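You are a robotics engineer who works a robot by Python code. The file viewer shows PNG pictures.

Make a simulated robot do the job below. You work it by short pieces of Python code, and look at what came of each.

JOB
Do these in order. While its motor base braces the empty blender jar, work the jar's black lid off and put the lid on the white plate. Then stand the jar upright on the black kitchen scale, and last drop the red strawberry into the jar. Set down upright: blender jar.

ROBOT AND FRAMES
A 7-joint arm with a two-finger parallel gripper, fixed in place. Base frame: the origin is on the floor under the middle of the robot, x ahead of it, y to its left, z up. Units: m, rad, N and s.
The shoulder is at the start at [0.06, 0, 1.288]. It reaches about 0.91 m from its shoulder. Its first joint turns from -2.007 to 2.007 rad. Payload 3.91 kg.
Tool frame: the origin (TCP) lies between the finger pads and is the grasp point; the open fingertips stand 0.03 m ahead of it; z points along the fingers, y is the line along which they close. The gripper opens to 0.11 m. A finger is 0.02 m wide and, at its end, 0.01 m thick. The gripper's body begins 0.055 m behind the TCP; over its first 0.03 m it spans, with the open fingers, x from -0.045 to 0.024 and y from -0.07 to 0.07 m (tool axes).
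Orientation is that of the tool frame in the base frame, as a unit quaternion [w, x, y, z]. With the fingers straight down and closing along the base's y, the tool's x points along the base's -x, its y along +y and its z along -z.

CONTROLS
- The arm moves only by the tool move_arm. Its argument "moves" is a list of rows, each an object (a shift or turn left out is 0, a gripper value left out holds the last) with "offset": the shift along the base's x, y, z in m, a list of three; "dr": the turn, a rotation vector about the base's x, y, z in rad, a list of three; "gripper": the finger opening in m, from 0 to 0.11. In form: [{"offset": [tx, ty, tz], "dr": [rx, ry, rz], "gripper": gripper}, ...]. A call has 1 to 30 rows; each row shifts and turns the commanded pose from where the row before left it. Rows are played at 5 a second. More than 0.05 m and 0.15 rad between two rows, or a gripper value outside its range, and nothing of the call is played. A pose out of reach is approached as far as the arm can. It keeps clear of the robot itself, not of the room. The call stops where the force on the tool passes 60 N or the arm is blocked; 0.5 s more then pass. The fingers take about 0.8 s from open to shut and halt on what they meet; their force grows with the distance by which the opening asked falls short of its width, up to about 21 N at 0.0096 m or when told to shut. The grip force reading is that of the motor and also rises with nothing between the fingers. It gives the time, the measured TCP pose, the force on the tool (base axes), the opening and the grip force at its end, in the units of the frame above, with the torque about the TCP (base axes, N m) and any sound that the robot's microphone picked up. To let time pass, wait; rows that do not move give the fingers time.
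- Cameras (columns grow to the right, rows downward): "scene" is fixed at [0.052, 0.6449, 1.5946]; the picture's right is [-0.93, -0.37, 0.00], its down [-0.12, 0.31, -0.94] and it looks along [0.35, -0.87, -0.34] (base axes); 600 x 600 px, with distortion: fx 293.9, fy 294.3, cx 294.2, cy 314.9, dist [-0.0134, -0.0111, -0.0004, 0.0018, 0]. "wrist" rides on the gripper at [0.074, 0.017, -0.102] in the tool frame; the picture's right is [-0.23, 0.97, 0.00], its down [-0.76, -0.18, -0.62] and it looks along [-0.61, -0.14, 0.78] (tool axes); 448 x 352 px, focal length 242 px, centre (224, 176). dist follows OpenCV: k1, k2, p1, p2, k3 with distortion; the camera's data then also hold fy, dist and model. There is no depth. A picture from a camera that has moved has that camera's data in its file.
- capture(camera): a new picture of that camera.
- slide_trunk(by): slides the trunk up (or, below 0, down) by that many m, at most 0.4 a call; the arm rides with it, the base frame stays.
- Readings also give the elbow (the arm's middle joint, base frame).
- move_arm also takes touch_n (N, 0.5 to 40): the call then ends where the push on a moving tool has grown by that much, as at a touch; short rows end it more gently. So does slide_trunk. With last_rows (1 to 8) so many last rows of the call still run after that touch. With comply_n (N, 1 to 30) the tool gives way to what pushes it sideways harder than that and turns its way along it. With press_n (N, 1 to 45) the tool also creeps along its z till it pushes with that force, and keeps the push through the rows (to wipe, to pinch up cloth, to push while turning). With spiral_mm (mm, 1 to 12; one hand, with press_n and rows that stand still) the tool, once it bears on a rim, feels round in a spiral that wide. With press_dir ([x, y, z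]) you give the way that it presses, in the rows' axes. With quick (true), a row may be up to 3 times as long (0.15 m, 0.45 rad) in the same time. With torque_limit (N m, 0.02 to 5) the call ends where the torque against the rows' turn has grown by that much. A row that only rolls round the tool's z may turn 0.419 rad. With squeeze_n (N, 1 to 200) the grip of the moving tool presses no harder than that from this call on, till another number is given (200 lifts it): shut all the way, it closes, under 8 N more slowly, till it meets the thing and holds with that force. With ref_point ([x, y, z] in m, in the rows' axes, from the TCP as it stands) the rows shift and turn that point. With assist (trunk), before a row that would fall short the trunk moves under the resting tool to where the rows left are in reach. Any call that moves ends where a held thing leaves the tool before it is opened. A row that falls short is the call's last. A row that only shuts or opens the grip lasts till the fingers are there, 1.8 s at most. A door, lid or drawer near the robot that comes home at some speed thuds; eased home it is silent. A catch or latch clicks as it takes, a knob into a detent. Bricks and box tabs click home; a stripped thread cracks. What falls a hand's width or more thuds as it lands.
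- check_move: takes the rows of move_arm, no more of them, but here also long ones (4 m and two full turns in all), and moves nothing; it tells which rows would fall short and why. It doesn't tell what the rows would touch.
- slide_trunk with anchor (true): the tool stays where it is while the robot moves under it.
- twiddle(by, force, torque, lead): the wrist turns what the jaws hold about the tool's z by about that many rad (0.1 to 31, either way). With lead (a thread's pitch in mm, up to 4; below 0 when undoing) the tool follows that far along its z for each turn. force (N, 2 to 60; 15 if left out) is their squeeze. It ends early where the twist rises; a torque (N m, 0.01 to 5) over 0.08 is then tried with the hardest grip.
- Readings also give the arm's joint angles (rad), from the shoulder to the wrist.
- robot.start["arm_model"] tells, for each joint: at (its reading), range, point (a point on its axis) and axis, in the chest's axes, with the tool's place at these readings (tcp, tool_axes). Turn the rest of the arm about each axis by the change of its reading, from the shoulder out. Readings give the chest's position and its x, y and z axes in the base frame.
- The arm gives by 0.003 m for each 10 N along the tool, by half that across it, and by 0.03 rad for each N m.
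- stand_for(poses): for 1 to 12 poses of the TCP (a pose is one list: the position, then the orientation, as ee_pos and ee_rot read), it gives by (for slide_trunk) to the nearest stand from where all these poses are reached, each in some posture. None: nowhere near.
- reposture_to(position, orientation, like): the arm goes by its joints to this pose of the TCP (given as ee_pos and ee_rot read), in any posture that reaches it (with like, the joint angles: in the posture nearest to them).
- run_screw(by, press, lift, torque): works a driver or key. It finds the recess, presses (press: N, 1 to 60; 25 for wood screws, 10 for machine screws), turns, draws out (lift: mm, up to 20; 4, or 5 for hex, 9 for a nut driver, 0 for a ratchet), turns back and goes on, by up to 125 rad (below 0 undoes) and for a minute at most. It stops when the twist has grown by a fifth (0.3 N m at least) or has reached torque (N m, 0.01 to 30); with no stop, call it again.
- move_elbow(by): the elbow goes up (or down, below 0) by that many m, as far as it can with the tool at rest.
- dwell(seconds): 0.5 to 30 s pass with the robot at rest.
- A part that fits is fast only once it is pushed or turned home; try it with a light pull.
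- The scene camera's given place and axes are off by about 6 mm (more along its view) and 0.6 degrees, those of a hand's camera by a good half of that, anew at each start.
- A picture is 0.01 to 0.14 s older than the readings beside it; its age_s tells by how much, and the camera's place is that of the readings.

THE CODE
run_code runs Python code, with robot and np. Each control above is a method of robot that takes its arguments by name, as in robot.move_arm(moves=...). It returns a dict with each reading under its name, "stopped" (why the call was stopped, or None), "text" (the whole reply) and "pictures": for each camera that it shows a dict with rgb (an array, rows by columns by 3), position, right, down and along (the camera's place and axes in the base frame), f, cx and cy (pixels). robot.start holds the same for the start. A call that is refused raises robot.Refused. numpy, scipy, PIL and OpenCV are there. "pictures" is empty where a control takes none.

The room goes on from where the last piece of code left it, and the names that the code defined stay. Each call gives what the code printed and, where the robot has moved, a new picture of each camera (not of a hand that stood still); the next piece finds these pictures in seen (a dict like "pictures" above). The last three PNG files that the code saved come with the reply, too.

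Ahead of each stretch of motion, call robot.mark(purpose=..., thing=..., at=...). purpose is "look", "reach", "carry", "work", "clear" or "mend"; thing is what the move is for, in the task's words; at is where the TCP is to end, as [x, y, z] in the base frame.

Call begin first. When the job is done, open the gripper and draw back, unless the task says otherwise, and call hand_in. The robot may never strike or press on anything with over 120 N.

Request:
begin()

```text
The code runs in /workdir/runs/start0.
clock: 0.0
ee_pos: [0.2769, -0.2865, 1.6175]
ee_rot: [0.0, -0.001, 1.0, 0.0]
ft_force: [-0.2, 1.0, 0.7]
torque: [0.05, 0.02, -0.04]
finger_gap: 0.11
grasp_force: 0.0
joint angles: [0.862, 0.126, -0.072, 1.052, 0.01, 1.963, -0.932]
elbow: [0.1127, -0.0689, 1.6695]
trunk travel left (down, up): [-0.873, 0.117]
chest position: [-0.0004, -0.0006, 1.2877]
chest axes: [[1.0, 0.0004, -0.0001], [-0.0004, 1.0, 0.0], [0.0001, 0.0, 1.0]]
at 0 s; pictures: scene, wrist
```

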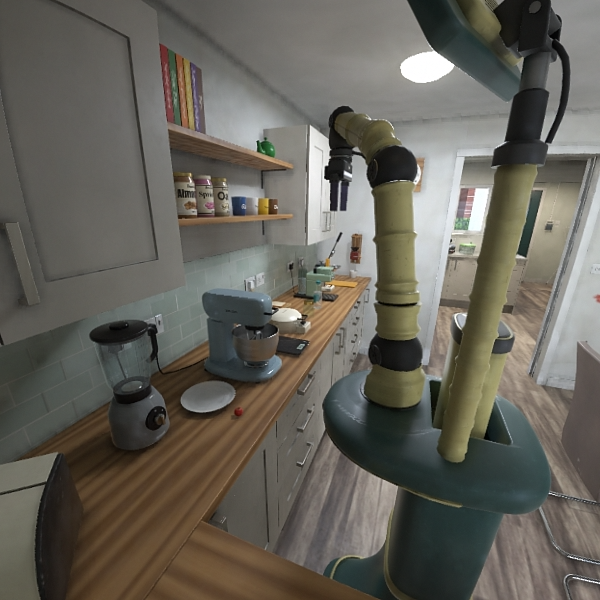

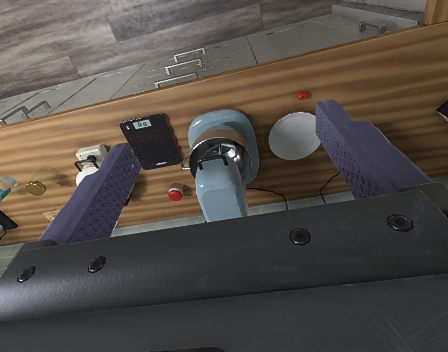

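```python
import pprint
s=robot.start
for k,v in s.items():
    if k!='pictures': print(k, v)
for c,p in s['pictures'].items():
    print(c,{k:v for k,v in p.items() if k!='rgb'})
from PIL import Image
def crop(p,box,sc,name):
    im=Image.fromarray(np.asarray(p['rgb']).astype(np.uint8)).crop(box)
    im=im.resize((int(im.width*sc),int(im.height*sc)),Image.BICUBIC); im.save(name)
S0=s['pictures']['scene'];W0=s['pictures']['wrist']
crop(S0,(70,300,270,470),5,'a.png')
crop(S0,(190,250,390,420),5,'b.png')
crop(W0,(0,0,448,260),2.5,'c.png')
```

```text
stopped None
text clock: 0.0
ee_pos: [0.2769, -0.2865, 1.6175]
ee_rot: [0.0, -0.001, 1.0, 0.0]
ft_force: [-0.2, 1.0, 0.7]
torque: [0.05, 0.02, -0.04]
finger_gap: 0.11
grasp_force: 0.0
joint angles: [0.862, 0.126, -0.072, 1.052, 0.01, 1.963, -0.932]
elbow: [0.1127, -0.0689, 1.6695]
trunk travel left (down, up): [-0.873, 0.117]
chest position: [-0.0004, -0.0006, 1.2877]
chest axes: [[1.0, 0.0004, -0.0001], [-0.0004, 1.0, 0.0], [0.0001, 0.0, 1.0]]
clock 0.0
ee_pos [0.2769, -0.2865, 1.6175]
ee_rot [0.0, -0.001, 1.0, 0.0]
ft_force [-0.2, 1.0, 0.7]
torque [0.05, 0.02, -0.04]
finger_gap 0.11
grasp_force 0.0
joint angles [0.862, 0.126, -0.072, 1.052, 0.01, 1.963, -0.932]
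elbow [0.1127, -0.0689, 1.6695]
trunk travel left (down, up) [-0.873, 0.117]
chest position [-0.0004, -0.0006, 1.2877]
chest axes [[1.0, 0.0004, -0.0001], [-0.0004, 1.0, 0.0], [0.0001, 0.0, 1.0]]
arm_model {'at': [0.86272, 0.12566, -0.07226, 1.05208, 0.00977, 1.96419, -0.93131], 'range': [[-1.95477, 1.95477], [-0.31416, 2.70526], [-2.56563, 2.56563], [0.03491, 2.56563], [-2.86234, 2.86234], [-2.00713, 2.00713], [-3.00197, 3.00197]], 'point': [[0.0599, 0.0, -0.0998], [0.0598, 0.0, 0.0002], [0.0693, -0.0111, 0.1159], [0.1135, -0.0669, 0.381], [0.1602, -0.129, 0.4538], [0.2771, -0.2859, 0.535], [0.2771, -0.2859, 0.465]], 'axis': [[0.0001, 0.0, -1.0], [0.7596, 0.6504, 0.0001], [0.0814, -0.0952, 0.9921], [0.8043, 0.5942, -0.009], [0.5516, -0.7408, 0.3833], [0.8021, 0.5972, 0.0], [0.0, 0.0, -1.0]], 'slides': [False, False, False, False, False, False, False], 'tcp': [0.2771, -0.2859, 0.33], 'tool_axes': [[-1.0, -0.0005, 0.0], [-0.0005, 1.0, 0.0], [0.0, 0.0, -1.0]]}
scene {'position': array([0.052 , 0.6449, 1.5946]), 'right': array([-0.9294, -0.369 ,  0.    ]), 'down': array([-0.1246,  0.3138, -0.9413]), 'along': array([ 0.3473, -0.8749, -0.3376]), 'f': 293.9, 'cx': 294.2, 'cy': 314.9, 'fy': 294.3, 'dist': array([-0.0134, -0.0111, -0.0004,  0.0018,  0.    ]), 'model': 'radial', 'age_s': 0.022}
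wrist {'position': array([ 0.2043, -0.2695,  1.7193]), 'right': array([2.254e-01, 9.743e-01, 2.000e-04]), 'down': array([ 0.762 , -0.1764,  0.6231]), 'along': array([ 0.6071, -0.1403, -0.7822]), 'f': 241.9, 'cx': 224.0, 'cy': 176.0, 'age_s': 0.024}
at 0 s; pictures: a.png, b.png, c.png
```

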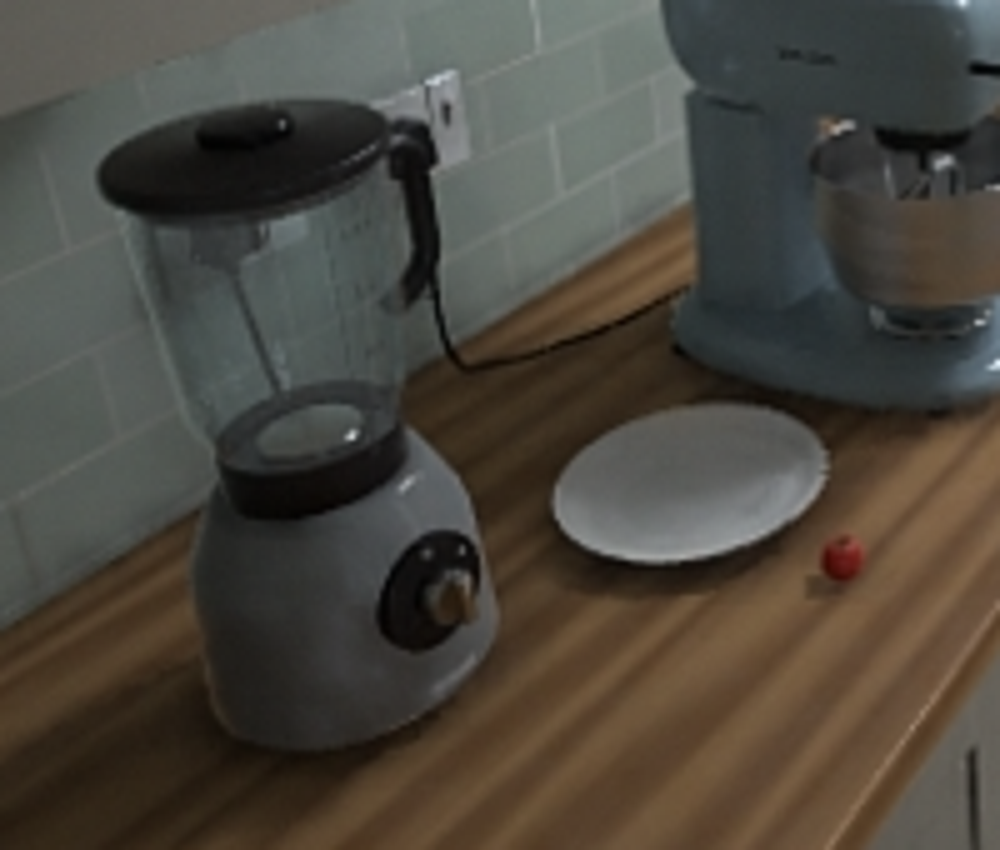

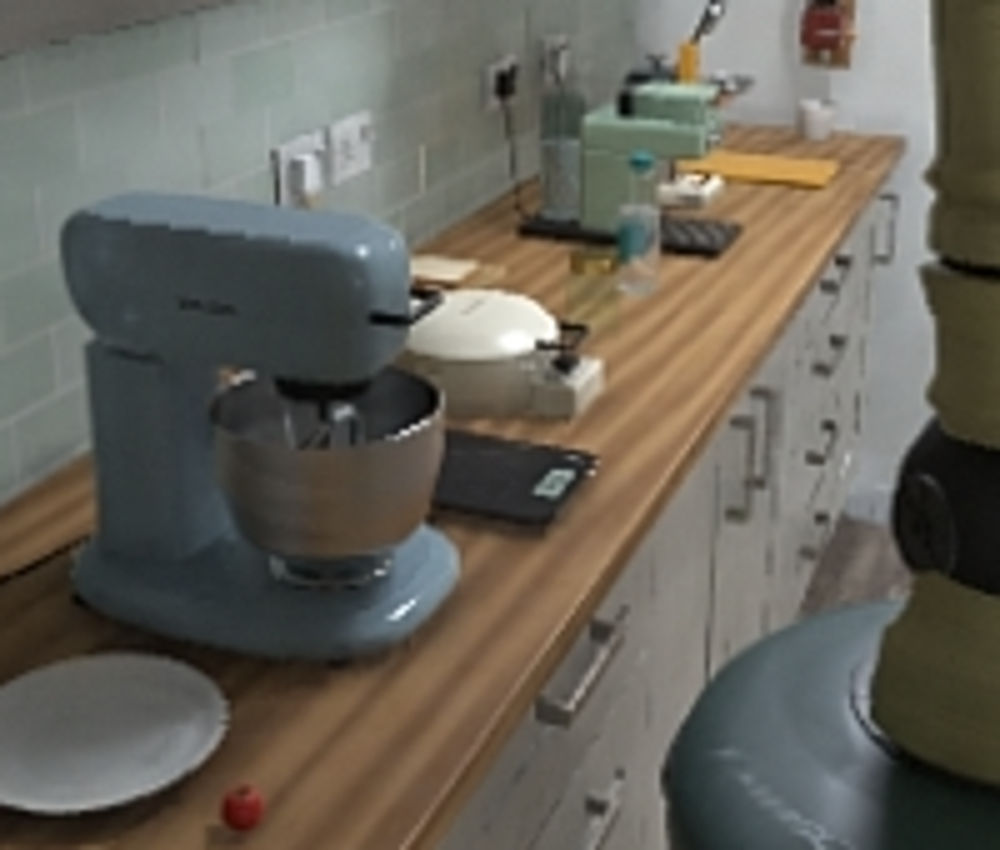

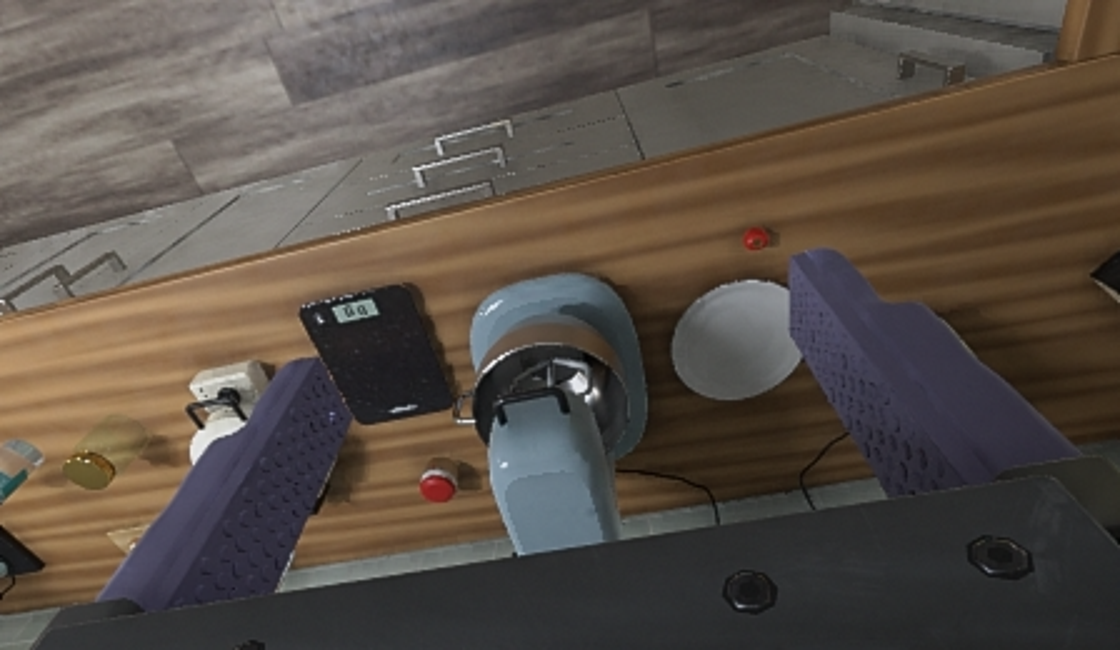

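```python
import cv2
from scipy.spatial.transform import Rotation as Rot
np.set_printoptions(precision=4,suppress=True)
def KD(p):
    K=np.array([[p['f'],0,p['cx']],[0,p.get('fy',p['f']),p['cy']],[0,0,1.]])
    D=np.array(p.get('dist',np.zeros(5)),float)
    return K,D
def RR(p): return np.array([p['right'],p['down'],p['along']],float)
def ray(p,u,v):
    K,D=KD(p)
    x=cv2.undistortPoints(np.array([[[u,v]]],float),K,D)[0,0]
    d=RR(p).T@np.array([x[0],x[1],1]); return np.array(p['position'],float),d/np.linalg.norm(d)
def proj(p,X):
    K,D=KD(p); X=np.atleast_2d(np.array(X,float))
    Y=(X-np.array(p['position']))@RR(p).T
    uv,_=cv2.projectPoints(Y,np.zeros(3),np.zeros(3),K,D); return uv[:,0]
def onz(p,u,v,z):
    o,d=ray(p,u,v); return o+d*(z-o[2])/d[2]
def onx(p,u,v,x):
    o,d=ray(p,u,v); return o+d*(x-o[0])/d[0]
def tri(*obs):
    A=np.zeros((3,3));b=np.zeros(3);rs=[]
    for p,u,v in obs:
        o,d=ray(p,u,v);M=np.eye(3)-np.outer(d,d);A+=M;b+=M@o;rs.append((o,M))
    X=np.linalg.solve(A,b); return X,[round(float(np.linalg.norm(M@(X-o))),4) for o,M in rs]
def A_(x,y): return (S0,70+x/5-.5,300+y/5-.5)
def B_(x,y): return (S0,190+x/5-.5,250+y/5-.5)
def C_(x,y): return (W0,x/2.5-.5,y/2.5-.5)
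print('straw',tri(A_(843,558),C_(757,238)))
print('plate',tri(A_(691,483),C_(741,340)))
print('scale disp',tri(B_(555,483),C_(356,310)))
print('scale corner near +y',tri(B_(548,520),C_(408,283)))
print('scale corner near -y',tri(B_(598,456),C_(299,305)))
for z in (0.88,0.9,0.92):
    print(z,'edge',onz(*C_(0,319),z),onz(*C_(560,180),z),onz(*C_(1060,66),z),onz(S0,202,520,z),onz(*B_(905,140),z), onz(*A_(830,850),z))
    print('wall',onz(*C_(400,555),z),onz(*C_(800,488),z),onz(*A_(0,632),z),onz(*A_(690,205),z))
```

```text
straw (array([ 0.5486, -0.0804,  0.9251]), [0.0045, 0.0045])
plate (array([ 0.6982, -0.1082,  0.9288]), [0.0057, 0.0057])
scale disp (array([ 0.5226, -0.6405,  0.932 ]), [0.0047, 0.0047])
scale corner near +y (array([ 0.4979, -0.5513,  0.9373]), [0.0034, 0.0034])
scale corner near -y (array([ 0.4987, -0.7138,  0.9346]), [0.007, 0.007])
0.88 edge [ 0.4296 -1.2017  0.88  ] [ 0.4258 -0.3223  0.88  ] [0.4342 0.2854 0.88  ] [0.448  0.2635 0.88  ] [ 0.4518 -2.6677  0.88  ] [0.453  0.1022 0.88  ]
wall [ 1.0755 -0.8163  0.88  ] [ 1.0677 -0.0057  0.88  ] [1.0988 0.1694 0.88  ] [ 1.093  -0.6121  0.88  ]
0.9 edge [ 0.4243 -1.1795  0.9   ] [ 0.4205 -0.321   0.9   ] [0.4288 0.2722 0.9   ] [0.437  0.2742 0.9   ] [ 0.4406 -2.575   0.9   ] [0.4417 0.1174 0.9   ]
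wall [ 1.0547 -0.8033  0.9   ] [ 1.0471 -0.012   0.9   ] [1.0695 0.1827 0.9   ] [ 1.0639 -0.577   0.9   ]
0.92 edge [ 0.4189 -1.1572  0.92  ] [ 0.4152 -0.3198  0.92  ] [0.4233 0.259  0.92  ] [0.4259 0.2849 0.92  ] [ 0.4294 -2.4823  0.92  ] [0.4305 0.1326 0.92  ]
wall [ 1.034  -0.7902  0.92  ] [ 1.0265 -0.0183  0.92  ] [1.0402 0.196  0.92  ] [ 1.0348 -0.5418  0.92  ]
at 0 s; pictures: none, as the robot has not moved
```

```python
for q in [(215,700),(250,745),(320,752),(420,720),(490,655)]:
    print(q,onz(*A_(*q),0.915))
for z in (1.05,1.07,1.09,1.11):
    print('jar floor',z,onz(*A_(310,430),z), np.linalg.norm(onz(*A_(217,452),z)-onz(*A_(402,405),z)))
for z in (1.24,1.26,1.28,1.30,1.32):
    print('lid',z,onz(*A_(245,155),z), np.linalg.norm(onz(*A_(98,180),z)-onz(*A_(390,130),z)),'knob',onz(*A_(243,120),z), 'handle',onz(*A_(415,130),z))
# cupboard
for x in (0.68,0.7,0.72,0.74):
    print(x,onx(S0,184,285,x),onx(S0,0,345,x),onx(S0,157,12,x), onx(S0,308,245,x))
for x in (0.78,0.8,0.82,0.84):
    print('shelf',x,onx(S0,180,224,x),onx(S0,292,218,x))
print('mixer',tri(B_(385,235),C_(533,412)))
crop(S0,(80,305,180,420),9,'a.png')
crop(S0,(0,150,320,470),3,'b.png')
```

```text
(215, 700) [0.8557 0.1794 0.915 ]
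(250, 745) [0.8021 0.1977 0.915 ]
(320, 752) [0.7578 0.185  0.915 ]
(420, 720) [0.7219 0.1417 0.915 ]
(490, 655) [0.7239 0.0804 0.915 ]
jar floor 1.05 [0.8578 0.0742 1.05  ] 0.1108135661749828
jar floor 1.07 [0.8282 0.0952 1.07  ] 0.10674402646969515
jar floor 1.09 [0.7986 0.1162 1.09  ] 0.1026744867644075
jar floor 1.11 [0.769  0.1371 1.11  ] 0.09860494705911979
lid 1.24 [0.8759 0.0644 1.24  ] 0.1628844918386386 knob [0.931  0.0217 1.24  ] handle [ 0.8091 -0.0079  1.24  ]
lid 1.26 [0.8295 0.0971 1.26  ] 0.15369754926454732 knob [0.8814 0.0568 1.26  ] handle [0.7664 0.0289 1.26  ]
lid 1.28 [0.783  0.1299 1.28  ] 0.144510606690456 knob [0.8318 0.092  1.28  ] handle [0.7237 0.0657 1.28  ]
lid 1.3 [0.7365 0.1626 1.3   ] 0.13532366411636468 knob [0.7822 0.1271 1.3   ] handle [0.681  0.1026 1.3   ]
lid 1.32 [0.69   0.1954 1.32  ] 0.12613672154227334 knob [0.7327 0.1623 1.32  ] handle [0.6383 0.1394 1.32  ]
0.68 [ 0.68   -0.0343  1.3808] [0.68   0.4223 1.3827] [ 0.68   -0.0469  2.0456] [ 0.68   -1.1764  1.3799]
0.7 [ 0.7   -0.056  1.374] [0.7    0.4152 1.376 ] [ 0.7   -0.069  2.06 ] [ 0.7    -1.2344  1.3731]
0.72 [ 0.72   -0.0776  1.3672] [0.72   0.4081 1.3692] [ 0.72   -0.091   2.0743] [ 0.72   -1.2924  1.3663]
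0.74 [ 0.74   -0.0992  1.3604] [0.74   0.401  1.3625] [ 0.74   -0.113   2.0887] [ 0.74   -1.3504  1.3594]
shelf 0.78 [ 0.78   -0.1594  1.5505] [ 0.78   -1.1506  1.5444]
shelf 0.8 [ 0.8    -0.1815  1.5492] [ 0.8    -1.1999  1.543 ]
shelf 0.82 [ 0.82   -0.2036  1.548 ] [ 0.82   -1.2493  1.5416]
shelf 0.84 [ 0.84   -0.2257  1.5468] [ 0.84   -1.2986  1.5402]
mixer (array([ 0.5507, -0.3671,  1.2565]), [0.0235, 0.0235])
at 0 s; pictures: a.png, b.png
```

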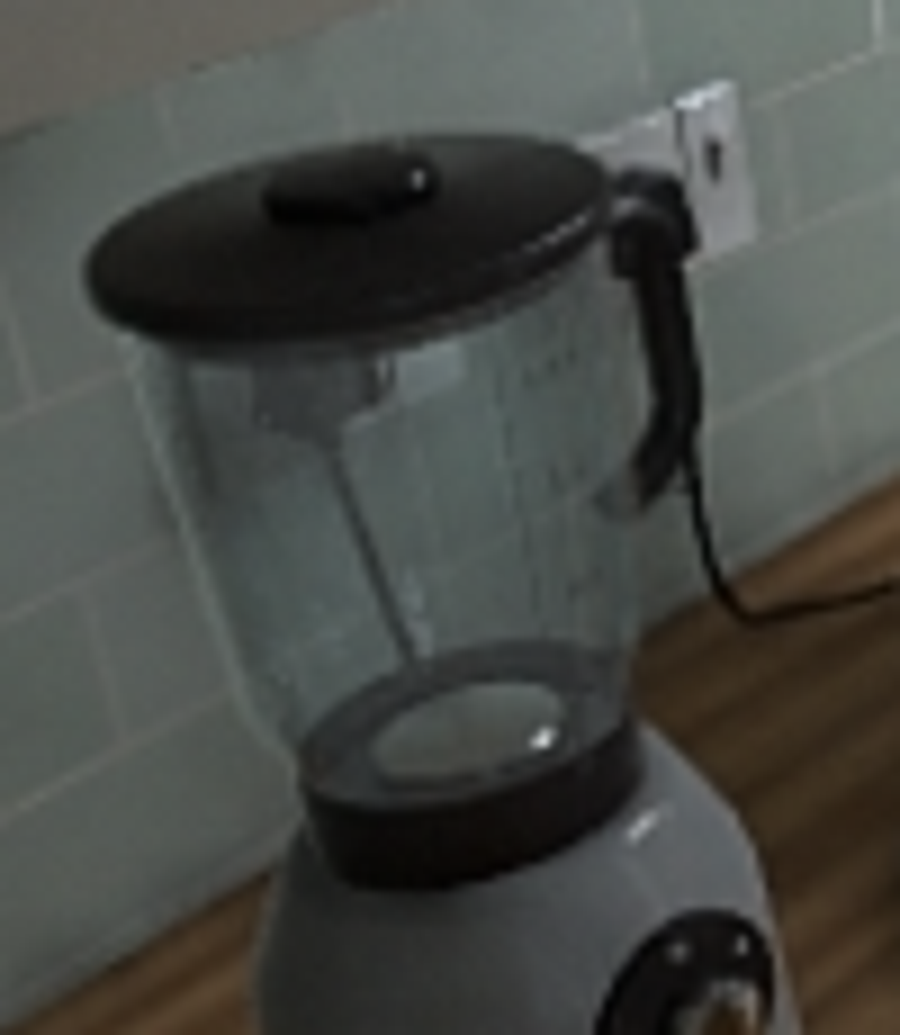

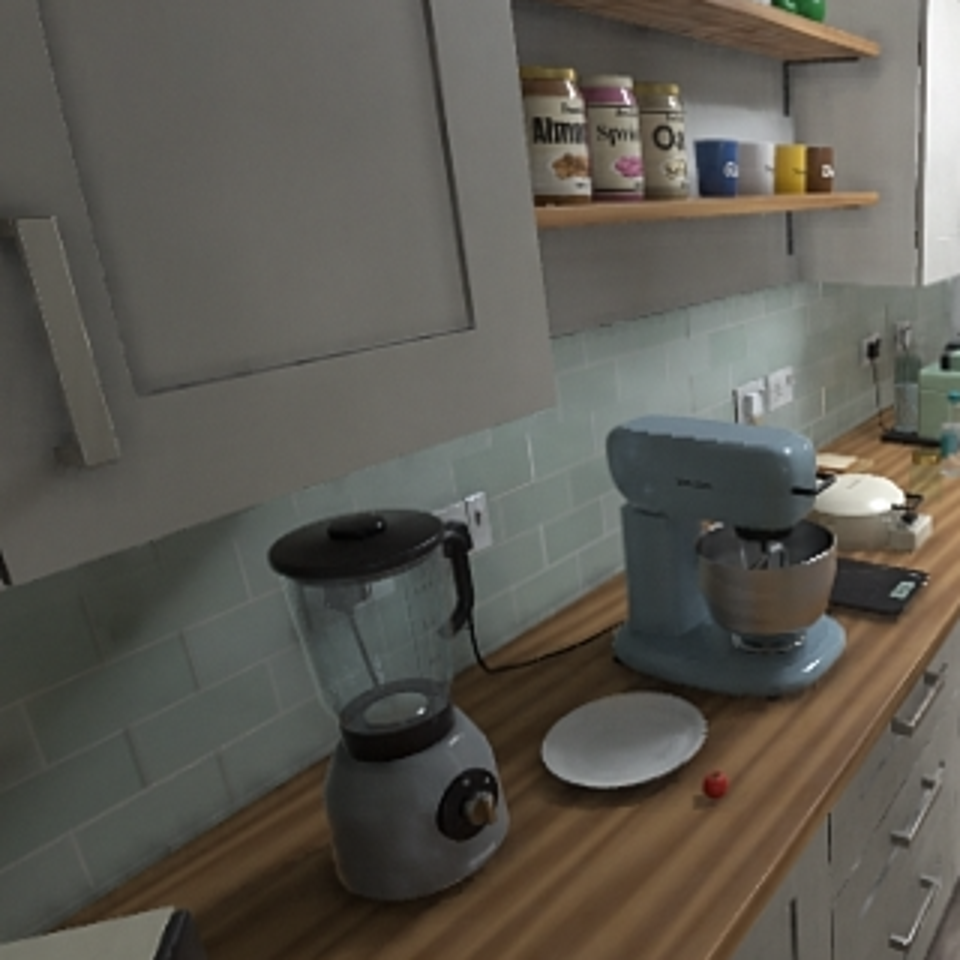

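```python
crop(S0,(305,95,405,225),7,'a.png')
AM=s['arm_model'];q0=np.array(AM['at']);PT=np.array(AM['point']);AX=np.array(AM['axis']);AX/=np.linalg.norm(AX,axis=1)[:,None];RG=np.array(AM['range'])
def fk(q,cz=1.2877):
    R=np.eye(3);t=np.zeros(3);pts=[]
    for i in range(7):
        pts.append(R@PT[i]+t)
        Ri=Rot.from_rotvec(AX[i]*(q[i]-q0[i])).as_matrix()
        t=t+R@(PT[i]-Ri@PT[i]);R=R@Ri
    c=np.array([0,0,cz])
    return R@np.array(AM['tcp'])+t+c, R@np.array(AM['tool_axes']).T, np.array(pts)+c
def ori(yaw,pitch,roll=0):
    # yaw about z (deg), pitch down (deg); roll 0 = camera up
    y,p=np.radians([yaw,pitch])
    z=np.array([np.cos(y)*np.cos(p),np.sin(y)*np.cos(p),-np.sin(p)])
    x=np.array([np.cos(y)*np.sin(p),np.sin(y)*np.sin(p),np.cos(p)])
    return np.array([x,np.cross(z,x),z]).T@Rot.from_rotvec([0,0,np.radians(roll)]).as_matrix()
def quat(R):
    q=Rot.from_matrix(R).as_quat();return [float(q[3]),float(q[0]),float(q[1]),float(q[2])]
def mat(q): return Rot.from_quat([q[1],q[2],q[3],q[0]]).as_matrix()
from scipy.optimize import least_squares
def ik(p,R,qi,cz=1.2877,w=0.003):
    def f(q):
        a,b,_=fk(q,cz);return np.r_[a-p,0.3*Rot.from_matrix(b@R.T).as_rotvec(),w*(q-qi)]
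    r=least_squares(f,np.clip(qi,RG[:,0]+.06,RG[:,1]-.06),bounds=(RG[:,0]+.05,RG[:,1]-.05));return r.x,np.linalg.norm(r.fun[:6])
for cz in (1.2877,1.1,0.95):
  for qi in ([0,.8,0.3,1.5,0,-.7,-2.7],[0,.8,-0.3,1.5,0,-.7,-2.7],[0,.8,0.5,1.5,-2.2,.7,-.5],[0,.8,-0.5,1.5,-2.2,.7,-.5],[0,.8,0.5,1.5,2.2,.7,.5]):
    q,e=ik(np.array([.78,.117,1.29]),ori(0,5),np.array(qi),cz);print(cz,q,round(e,4),fk(q,cz)[2][3])
print(robot.stand_for(poses=[[.78,.117,1.29]+quat(ori(0,5)),[.68,-.11,.96]+quat(ori(0,25)),[.55,-.08,.94]+quat(ori(0,90))]))
```

```text
1.2877 [-0.5228  0.8605 -0.4612  1.666   0.242  -0.7609 -2.952 ] 0.0001 [0.3424 0.1435 1.5158]
1.2877 [-0.523   0.8606 -0.4615  1.666   0.2421 -0.7609 -2.952 ] 0.0 [0.3423 0.1435 1.5158]
1.2877 [ 0.0476  0.8505  0.4196  1.6638 -2.8123  0.9127 -0.5049] 0.0017 [0.3748 0.0002 1.5185]
1.2877 [-0.033   0.8285  0.2943  1.6635 -2.8123  0.8884 -0.4123] 0.0019 [0.3698 0.0211 1.5242]
1.2877 [-0.8459  1.9239 -2.0764  1.6622  2.8123  0.8486  2.3904] 0.0033 [0.3303 0.2558 1.1706]
1.1 [-0.6045  0.6113 -0.6084  1.4875  0.16   -0.3318 -2.952 ] 0.0001 [0.2762 0.1234 1.4008]
1.1 [-0.6049  0.6114 -0.6089  1.4875  0.1603 -0.3317 -2.952 ] 0.0001 [0.2762 0.1234 1.4007]
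1.1 [ 0.0356  0.5733  0.4035  1.4871 -2.4705  0.5302 -0.798 ] 0.0 [0.2999 0.0061 1.408 ]
1.1 [-0.26    0.5456 -0.0563  1.4871 -2.6074  0.4186 -0.447 ] 0.0001 [0.2861 0.058  1.4129]
1.1 [-0.822   0.7619 -1.046   1.487   2.8123  0.3534  0.9458] 0.0003 [0.2754 0.1843 1.3684]
0.95 [-0.503   0.53   -0.5161  1.0908 -0.2236  0.1078 -2.6638] 0.0001 [0.2655 0.092  1.269 ]
0.95 [-0.5148  0.5333 -0.5391  1.0911 -0.1383  0.1061 -2.7375] 0.0001 [0.2653 0.0941 1.2684]
0.95 [ 0.1482  0.5628  0.7037  1.0919 -1.6771  0.4775 -1.8032] 0.0003 [ 0.2923 -0.0102  1.2636]
0.95 [-0.0673  0.5036  0.2803  1.0929 -1.4585  0.3246 -1.8016] 0.0004 [0.2776 0.025  1.2732]
0.95 [-0.359   0.5018 -0.2445  1.0902  2.1991 -0.1627  1.0662] 0.0002 [0.2678 0.0683 1.2734]
{'stopped': None, 'text': 'by: 0.0', 'by': 0.0, 'pictures': {}}
at 0 s; pictures: scene, wrist, a.png
```

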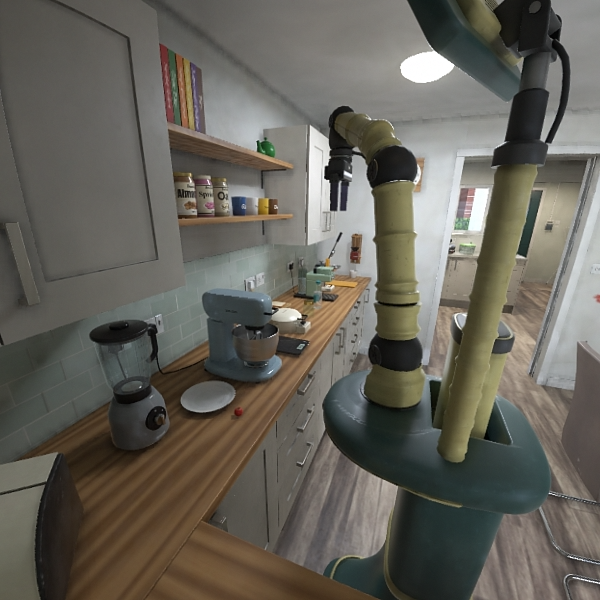

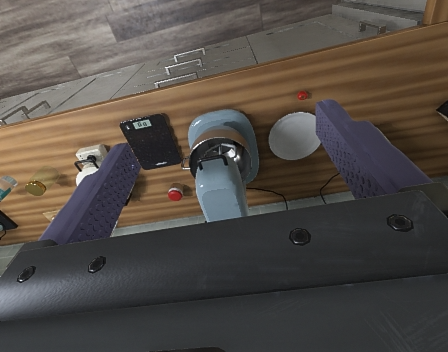

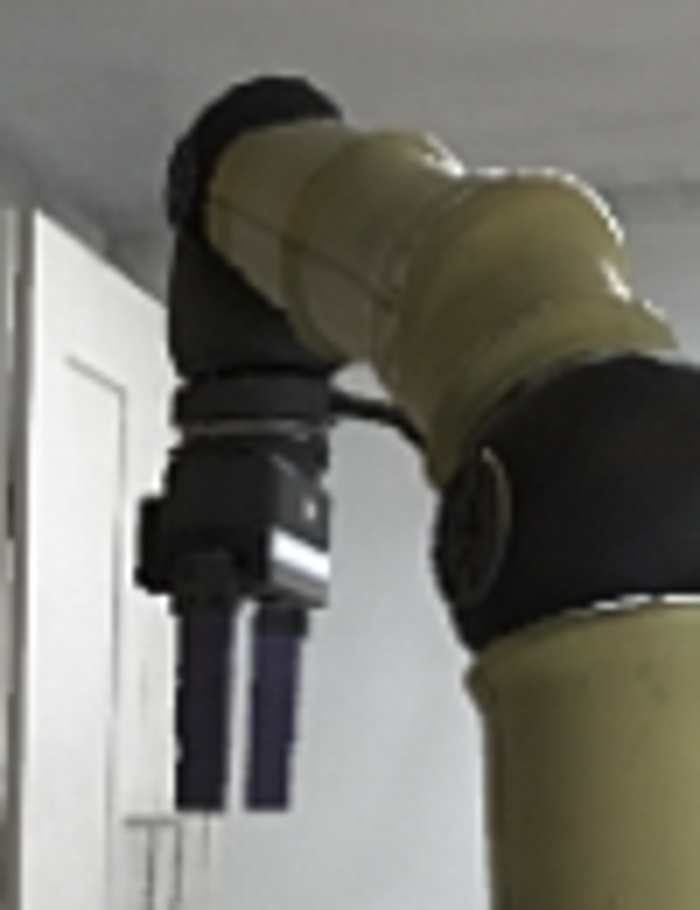

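```python
last=dict(robot.start)
def cur(): return np.array(last['ee_pos']),mat(last['ee_rot'])
def mkrows(poses,grip=None,p=None,R=None):
    if p is None: p,R=cur()
    rows=[]
    for i,(pp,RR_) in enumerate(poses):
        r={'offset':[float(v) for v in np.array(pp)-p],'dr':[float(v) for v in Rot.from_matrix(RR_@R.T).as_rotvec()]}
        if grip is not None:
            g=grip[i] if hasattr(grip,'__len__') else grip
            if g is not None: r['gripper']=float(g)
        rows.append(r);p,R=np.array(pp),RR_
    return rows
def lim(rows): return len(rows),max(np.linalg.norm(r['offset']) for r in rows),max(np.linalg.norm(r['dr']) for r in rows)
def show(r):
    print({k:r.get(k) for k in ('stopped','clock','ee_pos','ee_rot','ft_force','torque','finger_gap','grasp_force','joint angles','elbow','chest position')})
def go(rows,verbose=True,**kw):
    global last
    r=robot.move_arm(moves=rows,**kw);last=r
    if verbose: print(r['text'])
    return r
p0,R0=cur();p1=np.array([0.58,0.04,1.40])
N=26
poses=[]
for i in range(1,N+1):
    t=i/N
    poses.append((p0+(p1-p0)*t, ori(10*t,90-80*t,180*(1-t))))
rows=mkrows(poses);print(lim(rows))
print(robot.check_move(moves=rows)['text'])
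q=q0.copy()
for pp,R_ in poses[1::2]:
    q,e=ik(pp,R_,q);print(q,round(e,4),fk(q)[2][3])
```

```text
(26, np.float64(0.01906769744355154), np.float64(0.13835698707680336))
would fall short: row 25, 26 (row 25: joint 1, 7 at its end (1 is at the shoulder); short by 0.018 m and 0.122 rad; another posture of the arm reaches the last pose; with assist the robot looks for a place from which the rows are in reach)
[ 0.8399  0.0466 -0.0381  1.2156  0.0877  1.811  -1.1093] 0.0 [ 0.0957 -0.0423  1.6743]
[ 0.8095 -0.0221 -0.0134  1.364   0.1611  1.6556 -1.308 ] 0.0 [ 0.0793 -0.0212  1.6772]
[ 0.7703 -0.0809  0.0038  1.5018  0.2316  1.4958 -1.5231] 0.0 [ 0.0641 -0.004   1.6782]
[ 0.7213 -0.1299  0.0157  1.6314  0.3017  1.3301 -1.7522] 0.0 [0.0503 0.0091 1.678 ]
[ 0.6617 -0.168   0.0235  1.7538  0.3748  1.1568 -1.9956] 0.0 [0.0382 0.0179 1.6772]
[ 0.5897 -0.1933  0.0265  1.8691  0.4565  0.9749 -2.257 ] 0.0 [0.0288 0.0219 1.6764]
[ 0.5008 -0.2035  0.0209  1.9765  0.5583  0.7841 -2.5469] 0.0 [0.0235 0.0207 1.676 ]
[ 0.3853 -0.1956 -0.003   2.0746  0.7078  0.5865 -2.8925] 0.0 [0.0238 0.0144 1.6763]
[-0.5272 -0.2292 -0.6828  2.1613  0.5222  0.2638 -2.952 ] 0.0003 [ 0.0199 -0.0507  1.6729]
[-1.0142 -0.2642 -1.0233  2.2315  0.2664 -0.008  -2.941 ] 0.0018 [ 0.0434 -0.0871  1.6681]
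[-1.3732 -0.2477 -1.3224  2.2881  0.0394 -0.2564 -2.952 ] 0.0001 [ 0.0786 -0.0919  1.6668]
[-1.9048 -0.1649 -1.8608  2.3206 -0.1515 -0.5022 -2.952 ] 0.002 [ 0.1182 -0.0585  1.6694]
[-1.9048 -0.1047 -1.8986  2.3368 -0.3573 -0.5733 -2.952 ] 0.0507 [ 0.1107 -0.0381  1.6731]
at 0 s; pictures: scene, wrist
```

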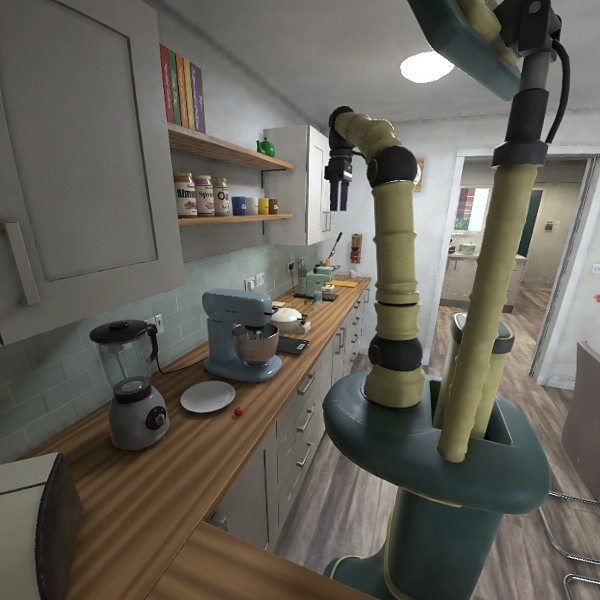

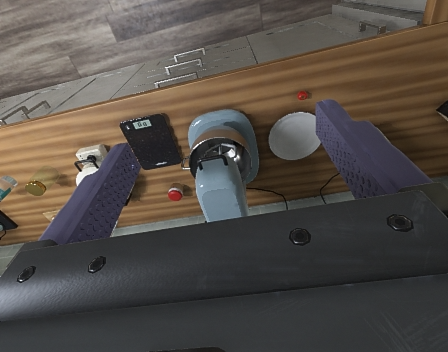

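```python
def swiv(q,cz=1.2877):
    pts=fk(q,cz)[2];S,E,W=pts[1],pts[3],pts[5]
    a=(W-S)/np.linalg.norm(W-S);u=np.array([0,0,1.])-a*a[2];u/=np.linalg.norm(u);l=np.cross(u,a)
    e=E-S;return np.degrees(np.arctan2(e@l,e@u))
def iks(p,R,sw,qi,cz=1.2877):
    def f(q):
        a,b,_=fk(q,cz);return np.r_[a-p,0.3*Rot.from_matrix(b@R.T).as_rotvec(),0.003*(swiv(q,cz)-sw)]
    r=least_squares(f,qi);return r.x,np.linalg.norm(r.fun)
wrap=lambda a:(a+np.pi)%(2*np.pi)-np.pi
keys={'look':([.6,.08,1.4],0,10),'look-10':([.6,.1,1.4],-10,10),'knob0':([.78,.117,1.29],0,5),'knob10':([.78,.117,1.29],10,5),'plate-10':([.68,-.11,.96],-10,25),'plate-30':([.68,-.11,.96],-30,25),'plate10':([.68,-.11,.96],10,25),
'h0':([.775,.02,1.21],0,10),'h40':([.775,.02,1.21],40,10),'h70':([.775,.02,1.21],70,10),'sc-60':([.55,-.68,1.08],-60,10),'sc-20':([.52,-.66,1.08],-20,10),'sc10':([.5,-.66,1.08],10,10)}
for cz in (1.2877,):
  for k,(p,yw,pt) in keys.items():
    print(k)
    for sw in (-60,-30,0,30,60):
        q,e=iks(np.array(p),ori(yw,pt),sw,np.array([-np.arctan2(p[1],p[0])-sw/100,.9,-sw/60,1.6,0,-.7,3.14]),cz)
        q=wrap(q)
        if q[5]>0: q[4]=wrap(q[4]+np.pi);q[5]*=-1;q[6]=wrap(q[6]+np.pi)
        print('   ',sw,np.round(q,2),'flip',np.round([wrap(q[4]+np.pi),-q[5],wrap(q[6]+np.pi)],2),np.round(fk(q,cz)[2][3],2),round(e,3))
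```

```text
look
    -60 [ 0.83  0.92  1.62  2.24  0.64 -1.29  1.89] flip [-2.5   1.29 -1.25] [ 0.3  -0.2   1.52] 0.0
    -30 [ 0.74  0.51  1.24  2.24  0.59 -0.99  2.34] flip [-2.55  0.99 -0.8 ] [ 0.23 -0.11  1.62] 0.0
    0 [-0.23  0.23  0.    2.24  0.34 -0.75  2.93] flip [-2.8   0.75 -0.21] [0.18 0.03 1.66] 0.0
    30 [-1.21  0.51 -1.24  2.24 -0.11 -0.69 -2.58] flip [3.03 0.69 0.56] [0.16 0.17 1.62] 0.0
    60 [-1.3   0.92 -1.62  2.24 -0.48 -0.85 -1.88] flip [2.66 0.85 1.26] [0.18 0.29 1.52] 0.0
look-10
    -60 [ 0.65  0.93  1.59  2.18  0.73 -1.56  1.91] flip [-2.41  1.56 -1.23] [ 0.33 -0.16  1.52] 0.0
    -30 [ 0.53  0.53  1.18  2.18  0.82 -1.2   2.27] flip [-2.32  1.2  -0.87] [ 0.26 -0.08  1.62] 0.0
    0 [-0.38  0.27  0.    2.18  0.77 -0.84  2.68] flip [-2.38  0.84 -0.46] [0.19 0.05 1.65] 0.0
    30 [-1.29  0.53 -1.18  2.18  0.41 -0.55 -2.95] flip [-2.73  0.55  0.19] [0.15 0.19 1.62] 0.0
    60 [-1.4   0.93 -1.59  2.18 -0.31 -0.52 -1.94] flip [2.83 0.52 1.2 ] [0.15 0.3  1.52] 0.0
knob0
    -60 [ 0.44  1.2   1.19  1.67  0.25 -1.09  1.97] flip [-2.89  1.09 -1.17] [ 0.41 -0.13  1.41] 0.0
    -30 [ 0.21  0.92  0.68  1.67  0.31 -0.97  2.44] flip [-2.83  0.97 -0.7 ] [ 0.39 -0.04  1.5 ] 0.0
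    0 [-0.22  0.81 -0.    1.67  0.3  -0.84  2.96] flip [-2.84  0.84 -0.19] [0.36 0.07 1.53] 0.0
    30 [-0.65  0.92 -0.68  1.67  0.19 -0.73 -2.74] flip [-2.95  0.73  0.4 ] [0.33 0.18 1.5 ] 0.0
    60 [-0.89  1.2  -1.19  1.67  0.   -0.69 -2.09] flip [-3.14  0.69  1.05] [0.32 0.26 1.41] 0.0
knob10
    -60 [ 0.51  1.2   1.19  1.68  0.13 -0.88  2.02] flip [-3.01  0.88 -1.13] [ 0.4  -0.15  1.42] 0.0
    -30 [ 0.28  0.92  0.68  1.68  0.06 -0.83  2.58] flip [-3.08  0.83 -0.56] [ 0.38 -0.07  1.5 ] 0.0
    0 [-0.16  0.8  -0.    1.68 -0.03 -0.83 -3.13] flip [3.12 0.83 0.02] [0.36 0.05 1.53] 0.0
    30 [-0.59  0.92 -0.68  1.68 -0.1  -0.85 -2.55] flip [3.04 0.85 0.59] [0.34 0.16 1.5 ] 0.0
    60 [-0.83  1.2  -1.19  1.68 -0.15 -0.91 -2.01] flip [2.99 0.91 1.14] [0.33 0.25 1.42] 0.0
plate-10
    -60 [ 0.82  1.61  0.87  1.77 -0.06 -1.03  2.13] flip [ 3.08  1.03 -1.01] [ 0.34 -0.26  1.25] 0.0
    -30 [ 0.54  1.39  0.46  1.77 -0.04 -1.05  2.64] flip [ 3.1   1.05 -0.51] [ 0.4  -0.18  1.33] 0.0
    0 [ 0.18  1.3  -0.    1.77 -0.   -1.06 -3.14] flip [3.14 1.06 0.  ] [ 0.44 -0.07  1.35] 0.0
    30 [-0.18  1.39 -0.46  1.77  0.03 -1.06 -2.64] flip [-3.11  1.06  0.51] [0.44 0.05 1.33] 0.0
    60 [-0.47  1.61 -0.87  1.77  0.06 -1.03 -2.13] flip [-3.08  1.03  1.01] [0.42 0.15 1.25] 0.0
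plate-30
    -60 [ 0.66  1.61  0.87  1.71  0.22 -1.36  2.22] flip [-2.92  1.36 -0.92] [ 0.38 -0.22  1.25] 0.0
    -30 [ 0.39  1.39  0.47  1.71  0.4  -1.22  2.65] flip [-2.74  1.22 -0.49] [ 0.43 -0.13  1.32] 0.0
    0 [ 0.04  1.31 -0.    1.71  0.52 -1.03  3.08] flip [-2.62  1.03 -0.07] [ 0.44 -0.01  1.35] 0.0
    30 [-0.31  1.39 -0.47  1.71  0.53 -0.81 -2.74] flip [-2.61  0.81  0.4 ] [0.43 0.1  1.32] 0.0
    60 [-0.59  1.61 -0.87  1.71  0.37 -0.61 -2.14] flip [-2.77  0.61  1.  ] [0.4  0.19 1.25] 0.0
plate10
    -60 [ 0.94  1.61  0.87  1.71 -0.38 -0.61  2.14] flip [ 2.77  0.61 -1.  ] [ 0.31 -0.3   1.25] 0.0
    -30 [ 0.67  1.39  0.47  1.71 -0.53 -0.81  2.74] flip [ 2.61  0.81 -0.4 ] [ 0.38 -0.23  1.32] 0.0
    0 [ 0.31  1.31 -0.    1.71 -0.52 -1.03 -3.08] flip [2.62 1.03 0.07] [ 0.43 -0.12  1.35] 0.0
    30 [-0.04  1.39 -0.47  1.71 -0.4  -1.22 -2.65] flip [2.74 1.22 0.49] [ 0.45 -0.    1.32] 0.0
    60 [-0.31  1.61 -0.88  1.71 -0.22 -1.36 -2.22] flip [2.92 1.36 0.92] [0.44 0.09 1.25] 0.0
h0
    -60 [ 0.62  1.29  1.12  1.73  0.12 -0.97  2.03] flip [-3.02  0.97 -1.11] [ 0.39 -0.19  1.38] 0.0
    -30 [ 0.37  1.02  0.63  1.73  0.1  -0.92  2.56] flip [-3.04  0.92 -0.58] [ 0.39 -0.11  1.47] 0.0
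    0 [-0.04  0.9  -0.    1.73  0.05 -0.88  3.12] flip [-3.09  0.88 -0.02] [0.39 0.01 1.5 ] 0.0
    30 [-0.45  1.01 -0.63  1.73 -0.02 -0.88 -2.6 ] flip [3.12 0.88 0.54] [0.38 0.13 1.47] 0.0
    60 [-0.7   1.29 -1.12  1.73 -0.08 -0.9  -2.04] flip [3.06 0.9  1.1 ] [0.37 0.22 1.38] 0.0
h40
    -60 [ 0.76  1.33  1.1   1.47 -1.69 -0.28 -2.74] flip [1.45 0.28 0.4 ] [ 0.36 -0.24  1.36] 0.0
    -30 [ 0.54  1.09  0.6   1.47 -1.36 -0.66 -2.7 ] flip [1.78 0.66 0.44] [ 0.38 -0.17  1.44] 0.0
    0 [ 0.19  1.    0.    1.47 -1.12 -1.02 -2.54] flip [2.03 1.02 0.61] [ 0.4  -0.07  1.47] 0.0
    30 [-0.15  1.09 -0.6   1.47 -0.84 -1.34 -2.31] flip [2.3  1.34 0.83] [0.42 0.03 1.44] 0.0
    60 [-0.37  1.33 -1.1   1.47 -0.52 -1.58 -2.01] flip [2.63 1.58 1.13] [0.43 0.11 1.36] 0.0
h70
    -60 [ 0.58  1.45  1.06  0.85 -2.73 -1.03 -1.8 ] flip [0.41 1.03 1.34] [ 0.4  -0.19  1.32] 0.0
    -30 [ 0.45  1.31  0.54  0.85 -2.17 -1.18 -2.01] flip [0.97 1.18 1.14] [ 0.41 -0.15  1.36] 0.0
    0 [ 0.26  1.26  0.    0.85 -1.68 -1.4  -2.09] flip [1.47 1.4  1.05] [ 0.43 -0.1   1.37] 0.0
    30 [ 0.06  1.31 -0.54  0.85 -1.21 -1.64 -2.06] flip [1.93 1.64 1.08] [ 0.44 -0.04  1.36] 0.0
    60 [-0.07  1.45 -1.06  0.85 -0.72 -1.83 -1.92] flip [2.42 1.83 1.22] [ 0.45 -0.01  1.32] 0.0
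sc-60
    -60 [ 1.27  1.62  0.99  0.93 -0.02 -0.67  2.14] flip [ 3.13  0.67 -1.  ] [ 0.21 -0.36  1.25] 0.0
    -30 [ 1.12  1.48  0.51  0.93  0.11 -0.66  2.55] flip [-3.03  0.66 -0.59] [ 0.25 -0.34  1.29] 0.0
    0 [ 0.91  1.42 -0.    0.93  0.23 -0.62  2.98] flip [-2.91  0.62 -0.16] [ 0.3  -0.31  1.31] 0.0
    30 [ 0.71  1.48 -0.51  0.93  0.31 -0.55 -2.85] flip [-2.84  0.55  0.29] [ 0.34 -0.27  1.29] 0.0
    60 [ 0.56  1.62 -0.99  0.93  0.32 -0.47 -2.35] flip [-2.82  0.47  0.8 ] [ 0.37 -0.23  1.25] 0.0
sc-20
    -60 [ 1.46  1.64  1.    0.82 -2.13 -0.44 -2.32] flip [1.01 0.44 0.82] [ 0.14 -0.38  1.24] 0.0
    -30 [ 1.32  1.51  0.51  0.82 -1.56 -0.66 -2.44] flip [1.58 0.66 0.7 ] [ 0.17 -0.37  1.28] 0.0
    0 [ 1.14  1.46 -0.    0.82 -1.14 -0.88 -2.37] flip [2.   0.88 0.77] [ 0.22 -0.35  1.29] 0.0
    30 [ 0.96  1.51 -0.51  0.82 -0.76 -1.07 -2.21] flip [2.38 1.07 0.93] [ 0.27 -0.33  1.28] 0.0
    60 [ 0.83  1.64 -1.    0.82 -0.38 -1.19 -2.  ] flip [2.76 1.19 1.14] [ 0.3  -0.31  1.24] 0.0
sc10
    -60 [ 1.27  1.89  2.75  0.22  1.78 -1.27 -1.65] flip [-1.36  1.27  1.49] [ 0.19 -0.36  1.2 ] 0.043
    -30 [ 1.27  1.89  2.75  0.22  1.79 -1.27 -1.65] flip [-1.36  1.27  1.49] [ 0.19 -0.36  1.2 ] 0.043
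    0 [ 1.23  1.71  0.02  0.22 -1.69 -1.28 -1.9 ] flip [1.45 1.28 1.24] [ 0.19 -0.36  1.2 ] 0.043
    30 [ 1.17  1.88 -2.44  0.22  0.73 -1.38 -1.69] flip [-2.41  1.38  1.45] [ 0.19 -0.36  1.2 ] 0.043
    60 [ 1.17  1.87 -2.43  0.22  0.72 -1.38 -1.69] flip [-2.42  1.38  1.45] [ 0.19 -0.36  1.2 ] 0.043
at 0 s; pictures: none, as the robot has not moved
```

```python
pL=np.array([.60,.06,1.40]);RL=ori(8,10)
qL,e=iks(pL,RL,25,np.array([-1.1,.5,-1.1,2.2,-.1,-.7,-2.58]));print(qL,e)
for t in np.linspace(0,1,11):
    q=q0+(qL-q0)*t;a,b,pts=fk(q)
    d=(pL-p0)/np.linalg.norm(pL-p0);off=np.linalg.norm(np.cross(a-p0,d))
    print(round(t,1),a,b[:,2],'wrist',pts[5],'elb',pts[3],round(off,3))
```

```text
[-1.0367  0.4363 -1.163   2.2626 -0.3779 -0.8347 -2.5134] 3.3138216963267934e-15
0.0 [ 0.2771 -0.2859  1.6177] [ 0.  0. -1.] wrist [ 0.2771 -0.2859  1.8227] elb [ 0.1135 -0.0669  1.6687] 0.0
0.1 [ 0.3357 -0.312   1.5744] [ 0.0426 -0.1348 -0.99  ] wrist [ 0.327  -0.2844  1.7773] elb [ 0.1315 -0.0658  1.6659] 0.068
0.2 [ 0.3946 -0.3244  1.5337] [ 0.1046 -0.2655 -0.9584] wrist [ 0.3731 -0.2699  1.7301] elb [ 0.1503 -0.0596  1.6629] 0.124
0.3 [ 0.4519 -0.3222  1.4971] [ 0.1926 -0.3801 -0.9047] wrist [ 0.4124 -0.2442  1.6825] elb [ 0.1686 -0.0481  1.6597] 0.168
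0.4 [ 0.5057 -0.3049  1.4659] [ 0.3089 -0.4644 -0.83  ] wrist [ 0.4424 -0.2097  1.636 ] elb [ 0.185  -0.0313  1.6563] 0.196
0.5 [ 0.5536 -0.2724  1.4406] [ 0.4489 -0.5039 -0.7379] wrist [ 0.4616 -0.1691  1.5918] elb [ 0.1983 -0.0098  1.6527] 0.208
0.6 [ 0.5928 -0.2252  1.4214] [ 0.6015 -0.487  -0.6332] wrist [ 0.4695 -0.1254  1.5512] elb [0.207  0.0159 1.6491] 0.202
0.7 [ 0.6199 -0.165   1.408 ] [ 0.7497 -0.4082 -0.5209] wrist [ 0.4662 -0.0813  1.5148] elb [0.2102 0.0446 1.6454] 0.177
0.8 [ 0.6317 -0.0945  1.4002] [ 0.8735 -0.2696 -0.4054] wrist [ 0.4527 -0.0393  1.4833] elb [0.207  0.0751 1.6415] 0.134
0.9 [ 0.6256 -0.0178  1.3976] [ 0.9537 -0.0818 -0.2894] wrist [ 0.4301 -0.0011  1.457 ] elb [0.197  0.1058 1.6377] 0.074
1.0 [0.6  0.06 1.4 ] [ 0.9752  0.1371 -0.1736] wrist [0.4001 0.0319 1.4356] elb [0.1799 0.1353 1.6338] 0.0
at 0 s; pictures: none, as the robot has not moved
```

```python
for pl,yw,pt,sw in [([.57,.06,1.40],8,10,25),([.57,.06,1.40],8,15,30),([.57,.0,1.42],15,15,25),([.57,-.03,1.42],20,15,20),([.57,-.03,1.44],20,20,20),([.58,-.05,1.44],25,20,20)]:
    pl=np.array(pl);ql,e=iks(pl,ori(yw,pt),sw,qL)
    d=(pl-p0)/np.linalg.norm(pl-p0);offs=[];xs=[]
    for t in np.linspace(0,1,41):
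        a,b,pts=fk(q0+(ql-q0)*t);offs.append(np.linalg.norm(np.cross(a-p0,d)))
        xs.append(max((a+b@np.array([0,sg*.065,.03]))[0] for sg in(-1,1)))
    print(pl,yw,pt,sw,ql,round(max(offs),3),round(max(xs),3))
CAMP=R0.T@(W0['position']-p0);CAMR=RR(W0)@R0
def vcam(p,R):
    M=CAMR@R.T;return dict(position=p+R@CAMP,right=M[0],down=M[1],along=M[2],f=241.9,cx=224,cy=176)
print(proj(vcam(np.array([.57,-.03,1.44]),ori(20,20)),[[.8,.117,1.29],[.8,.117,1.07],[.775,.02,1.17],[.715,-.07,1.37],[.715,.117,1.37]]))
```

```text
[0.57 0.06 1.4 ] 8 10 25 [-1.1715  0.4088 -1.2897  2.3545 -0.374  -0.8625 -2.531 ] 0.208 0.668
[0.57 0.06 1.4 ] 8 15 30 [-1.2591  0.4637 -1.4335  2.3167 -0.5527 -0.7797 -2.3308] 0.214 0.667
[0.57 0.   1.42] 15 15 25 [-1.0111  0.3805 -1.4104  2.2625 -0.8983 -0.9538 -2.239 ] 0.219 0.656
[ 0.57 -0.03  1.42] 20 15 20 [-0.7369  0.3252 -1.2203  2.2158 -1.0486 -1.0414 -2.2545] 0.223 0.65
[ 0.57 -0.03  1.44] 20 20 20 [-0.8699  0.298  -1.3581  2.1362 -1.2296 -0.9402 -2.0691] 0.218 0.65
[ 0.58 -0.05  1.44] 25 20 20 [-0.6083  0.3232 -1.176   2.054  -1.319  -1.0685 -2.0559] 0.233 0.658
[[195.7079  88.7491]
 [224.05   161.96  ]
 [257.4823 149.1768]
 [315.9199  85.0344]
 [153.6071  84.3744]]
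at 0 s; pictures: none, as the robot has not moved
```

```python
p1=np.array([0.58,-0.02,1.43])
N=24
poses=[]
for i in range(1,N+1):
    t=i/N
    poses.append((p0+(p1-p0)*t, ori(22*t,90-72*t,180*(1-t))))
rows=mkrows(poses,grip=0.075);print(lim(rows))
print(robot.check_move(moves=rows)['text'])
more=[(np.array([.66,.10,1.31]),ori(10,5)),(np.array([.78,.115,1.29]),ori(10,5)),(np.array([.62,-.05,1.31]),ori(10,5)),(np.array([.68,-.11,.96]),ori(5,25))]
print(robot.check_move(moves=mkrows(poses+more))['text'])
```

```text
(24, np.float64(0.018542748563941558), np.float64(0.15589845294756344))
would fall short: row 18, 19, 20, 21, 22, 23, 24 (row 18: joint 2, 7 at its end (1 is at the shoulder); short by 0.011 m and 0.105 rad; another posture of the arm reaches the last pose; with assist the robot looks for a place from which the rows are in reach)
would fall short: row 18, 19, 20, 21, 22, 23, 24, 25, 26, 27, 28 (row 18: joint 2, 7 at its end (1 is at the shoulder); short by 0.011 m and 0.105 rad; another posture of the arm reaches the last pose; with assist the robot looks for a place from which the rows are in reach)
at 0 s; pictures: scene, wrist
```

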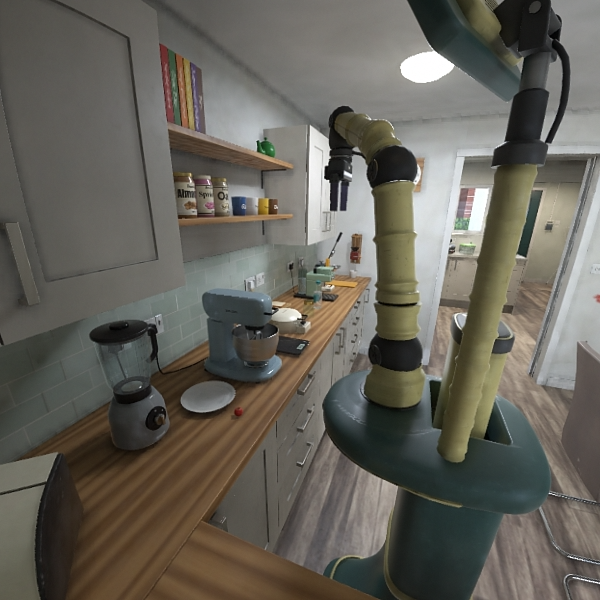

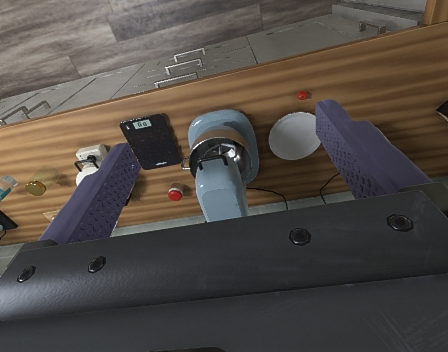

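```python
def cand(pl,yw,pt,sw,bl,N=24):
    pl=np.array(pl);ql,e=iks(pl,ori(yw,pt),sw,qL);poses=[]
    for t in np.linspace(0,1,N+1)[1:]:
        a,b,pts=fk(q0+(ql-q0)*t);poses.append((bl*a+(1-bl)*(p0+(pl-p0)*t),Rot.from_matrix(b).as_matrix()))
    return poses
for args in [([.58,-.02,1.43],22,18,20,1),([.58,-.02,1.43],22,18,20,.6),([.58,-.02,1.43],22,18,0,1),([.58,.03,1.41],12,12,25,.8)]:
    poses=cand(*args);rows=mkrows(poses);print(args,lim(rows))
    print(robot.check_move(moves=mkrows(poses+more))['text'])
```

```text
([0.58, -0.02, 1.43], 22, 18, 20, 1) (24, np.float64(0.04177214771740176), np.float64(0.1632148250035698))
every row is in reach
([0.58, -0.02, 1.43], 22, 18, 20, 0.6) (24, np.float64(0.029186272291236052), np.float64(0.1632148250035698))
every row is in reach
([0.58, -0.02, 1.43], 22, 18, 0, 1) (24, np.float64(0.04101822895270729), np.float64(0.16216712673473813))
every row is in reach
([0.58, 0.03, 1.41], 12, 12, 25, 0.8) (24, np.float64(0.03165163988714843), np.float64(0.15192273665623154))
every row is in reach
at 0 s; pictures: scene, wrist
```

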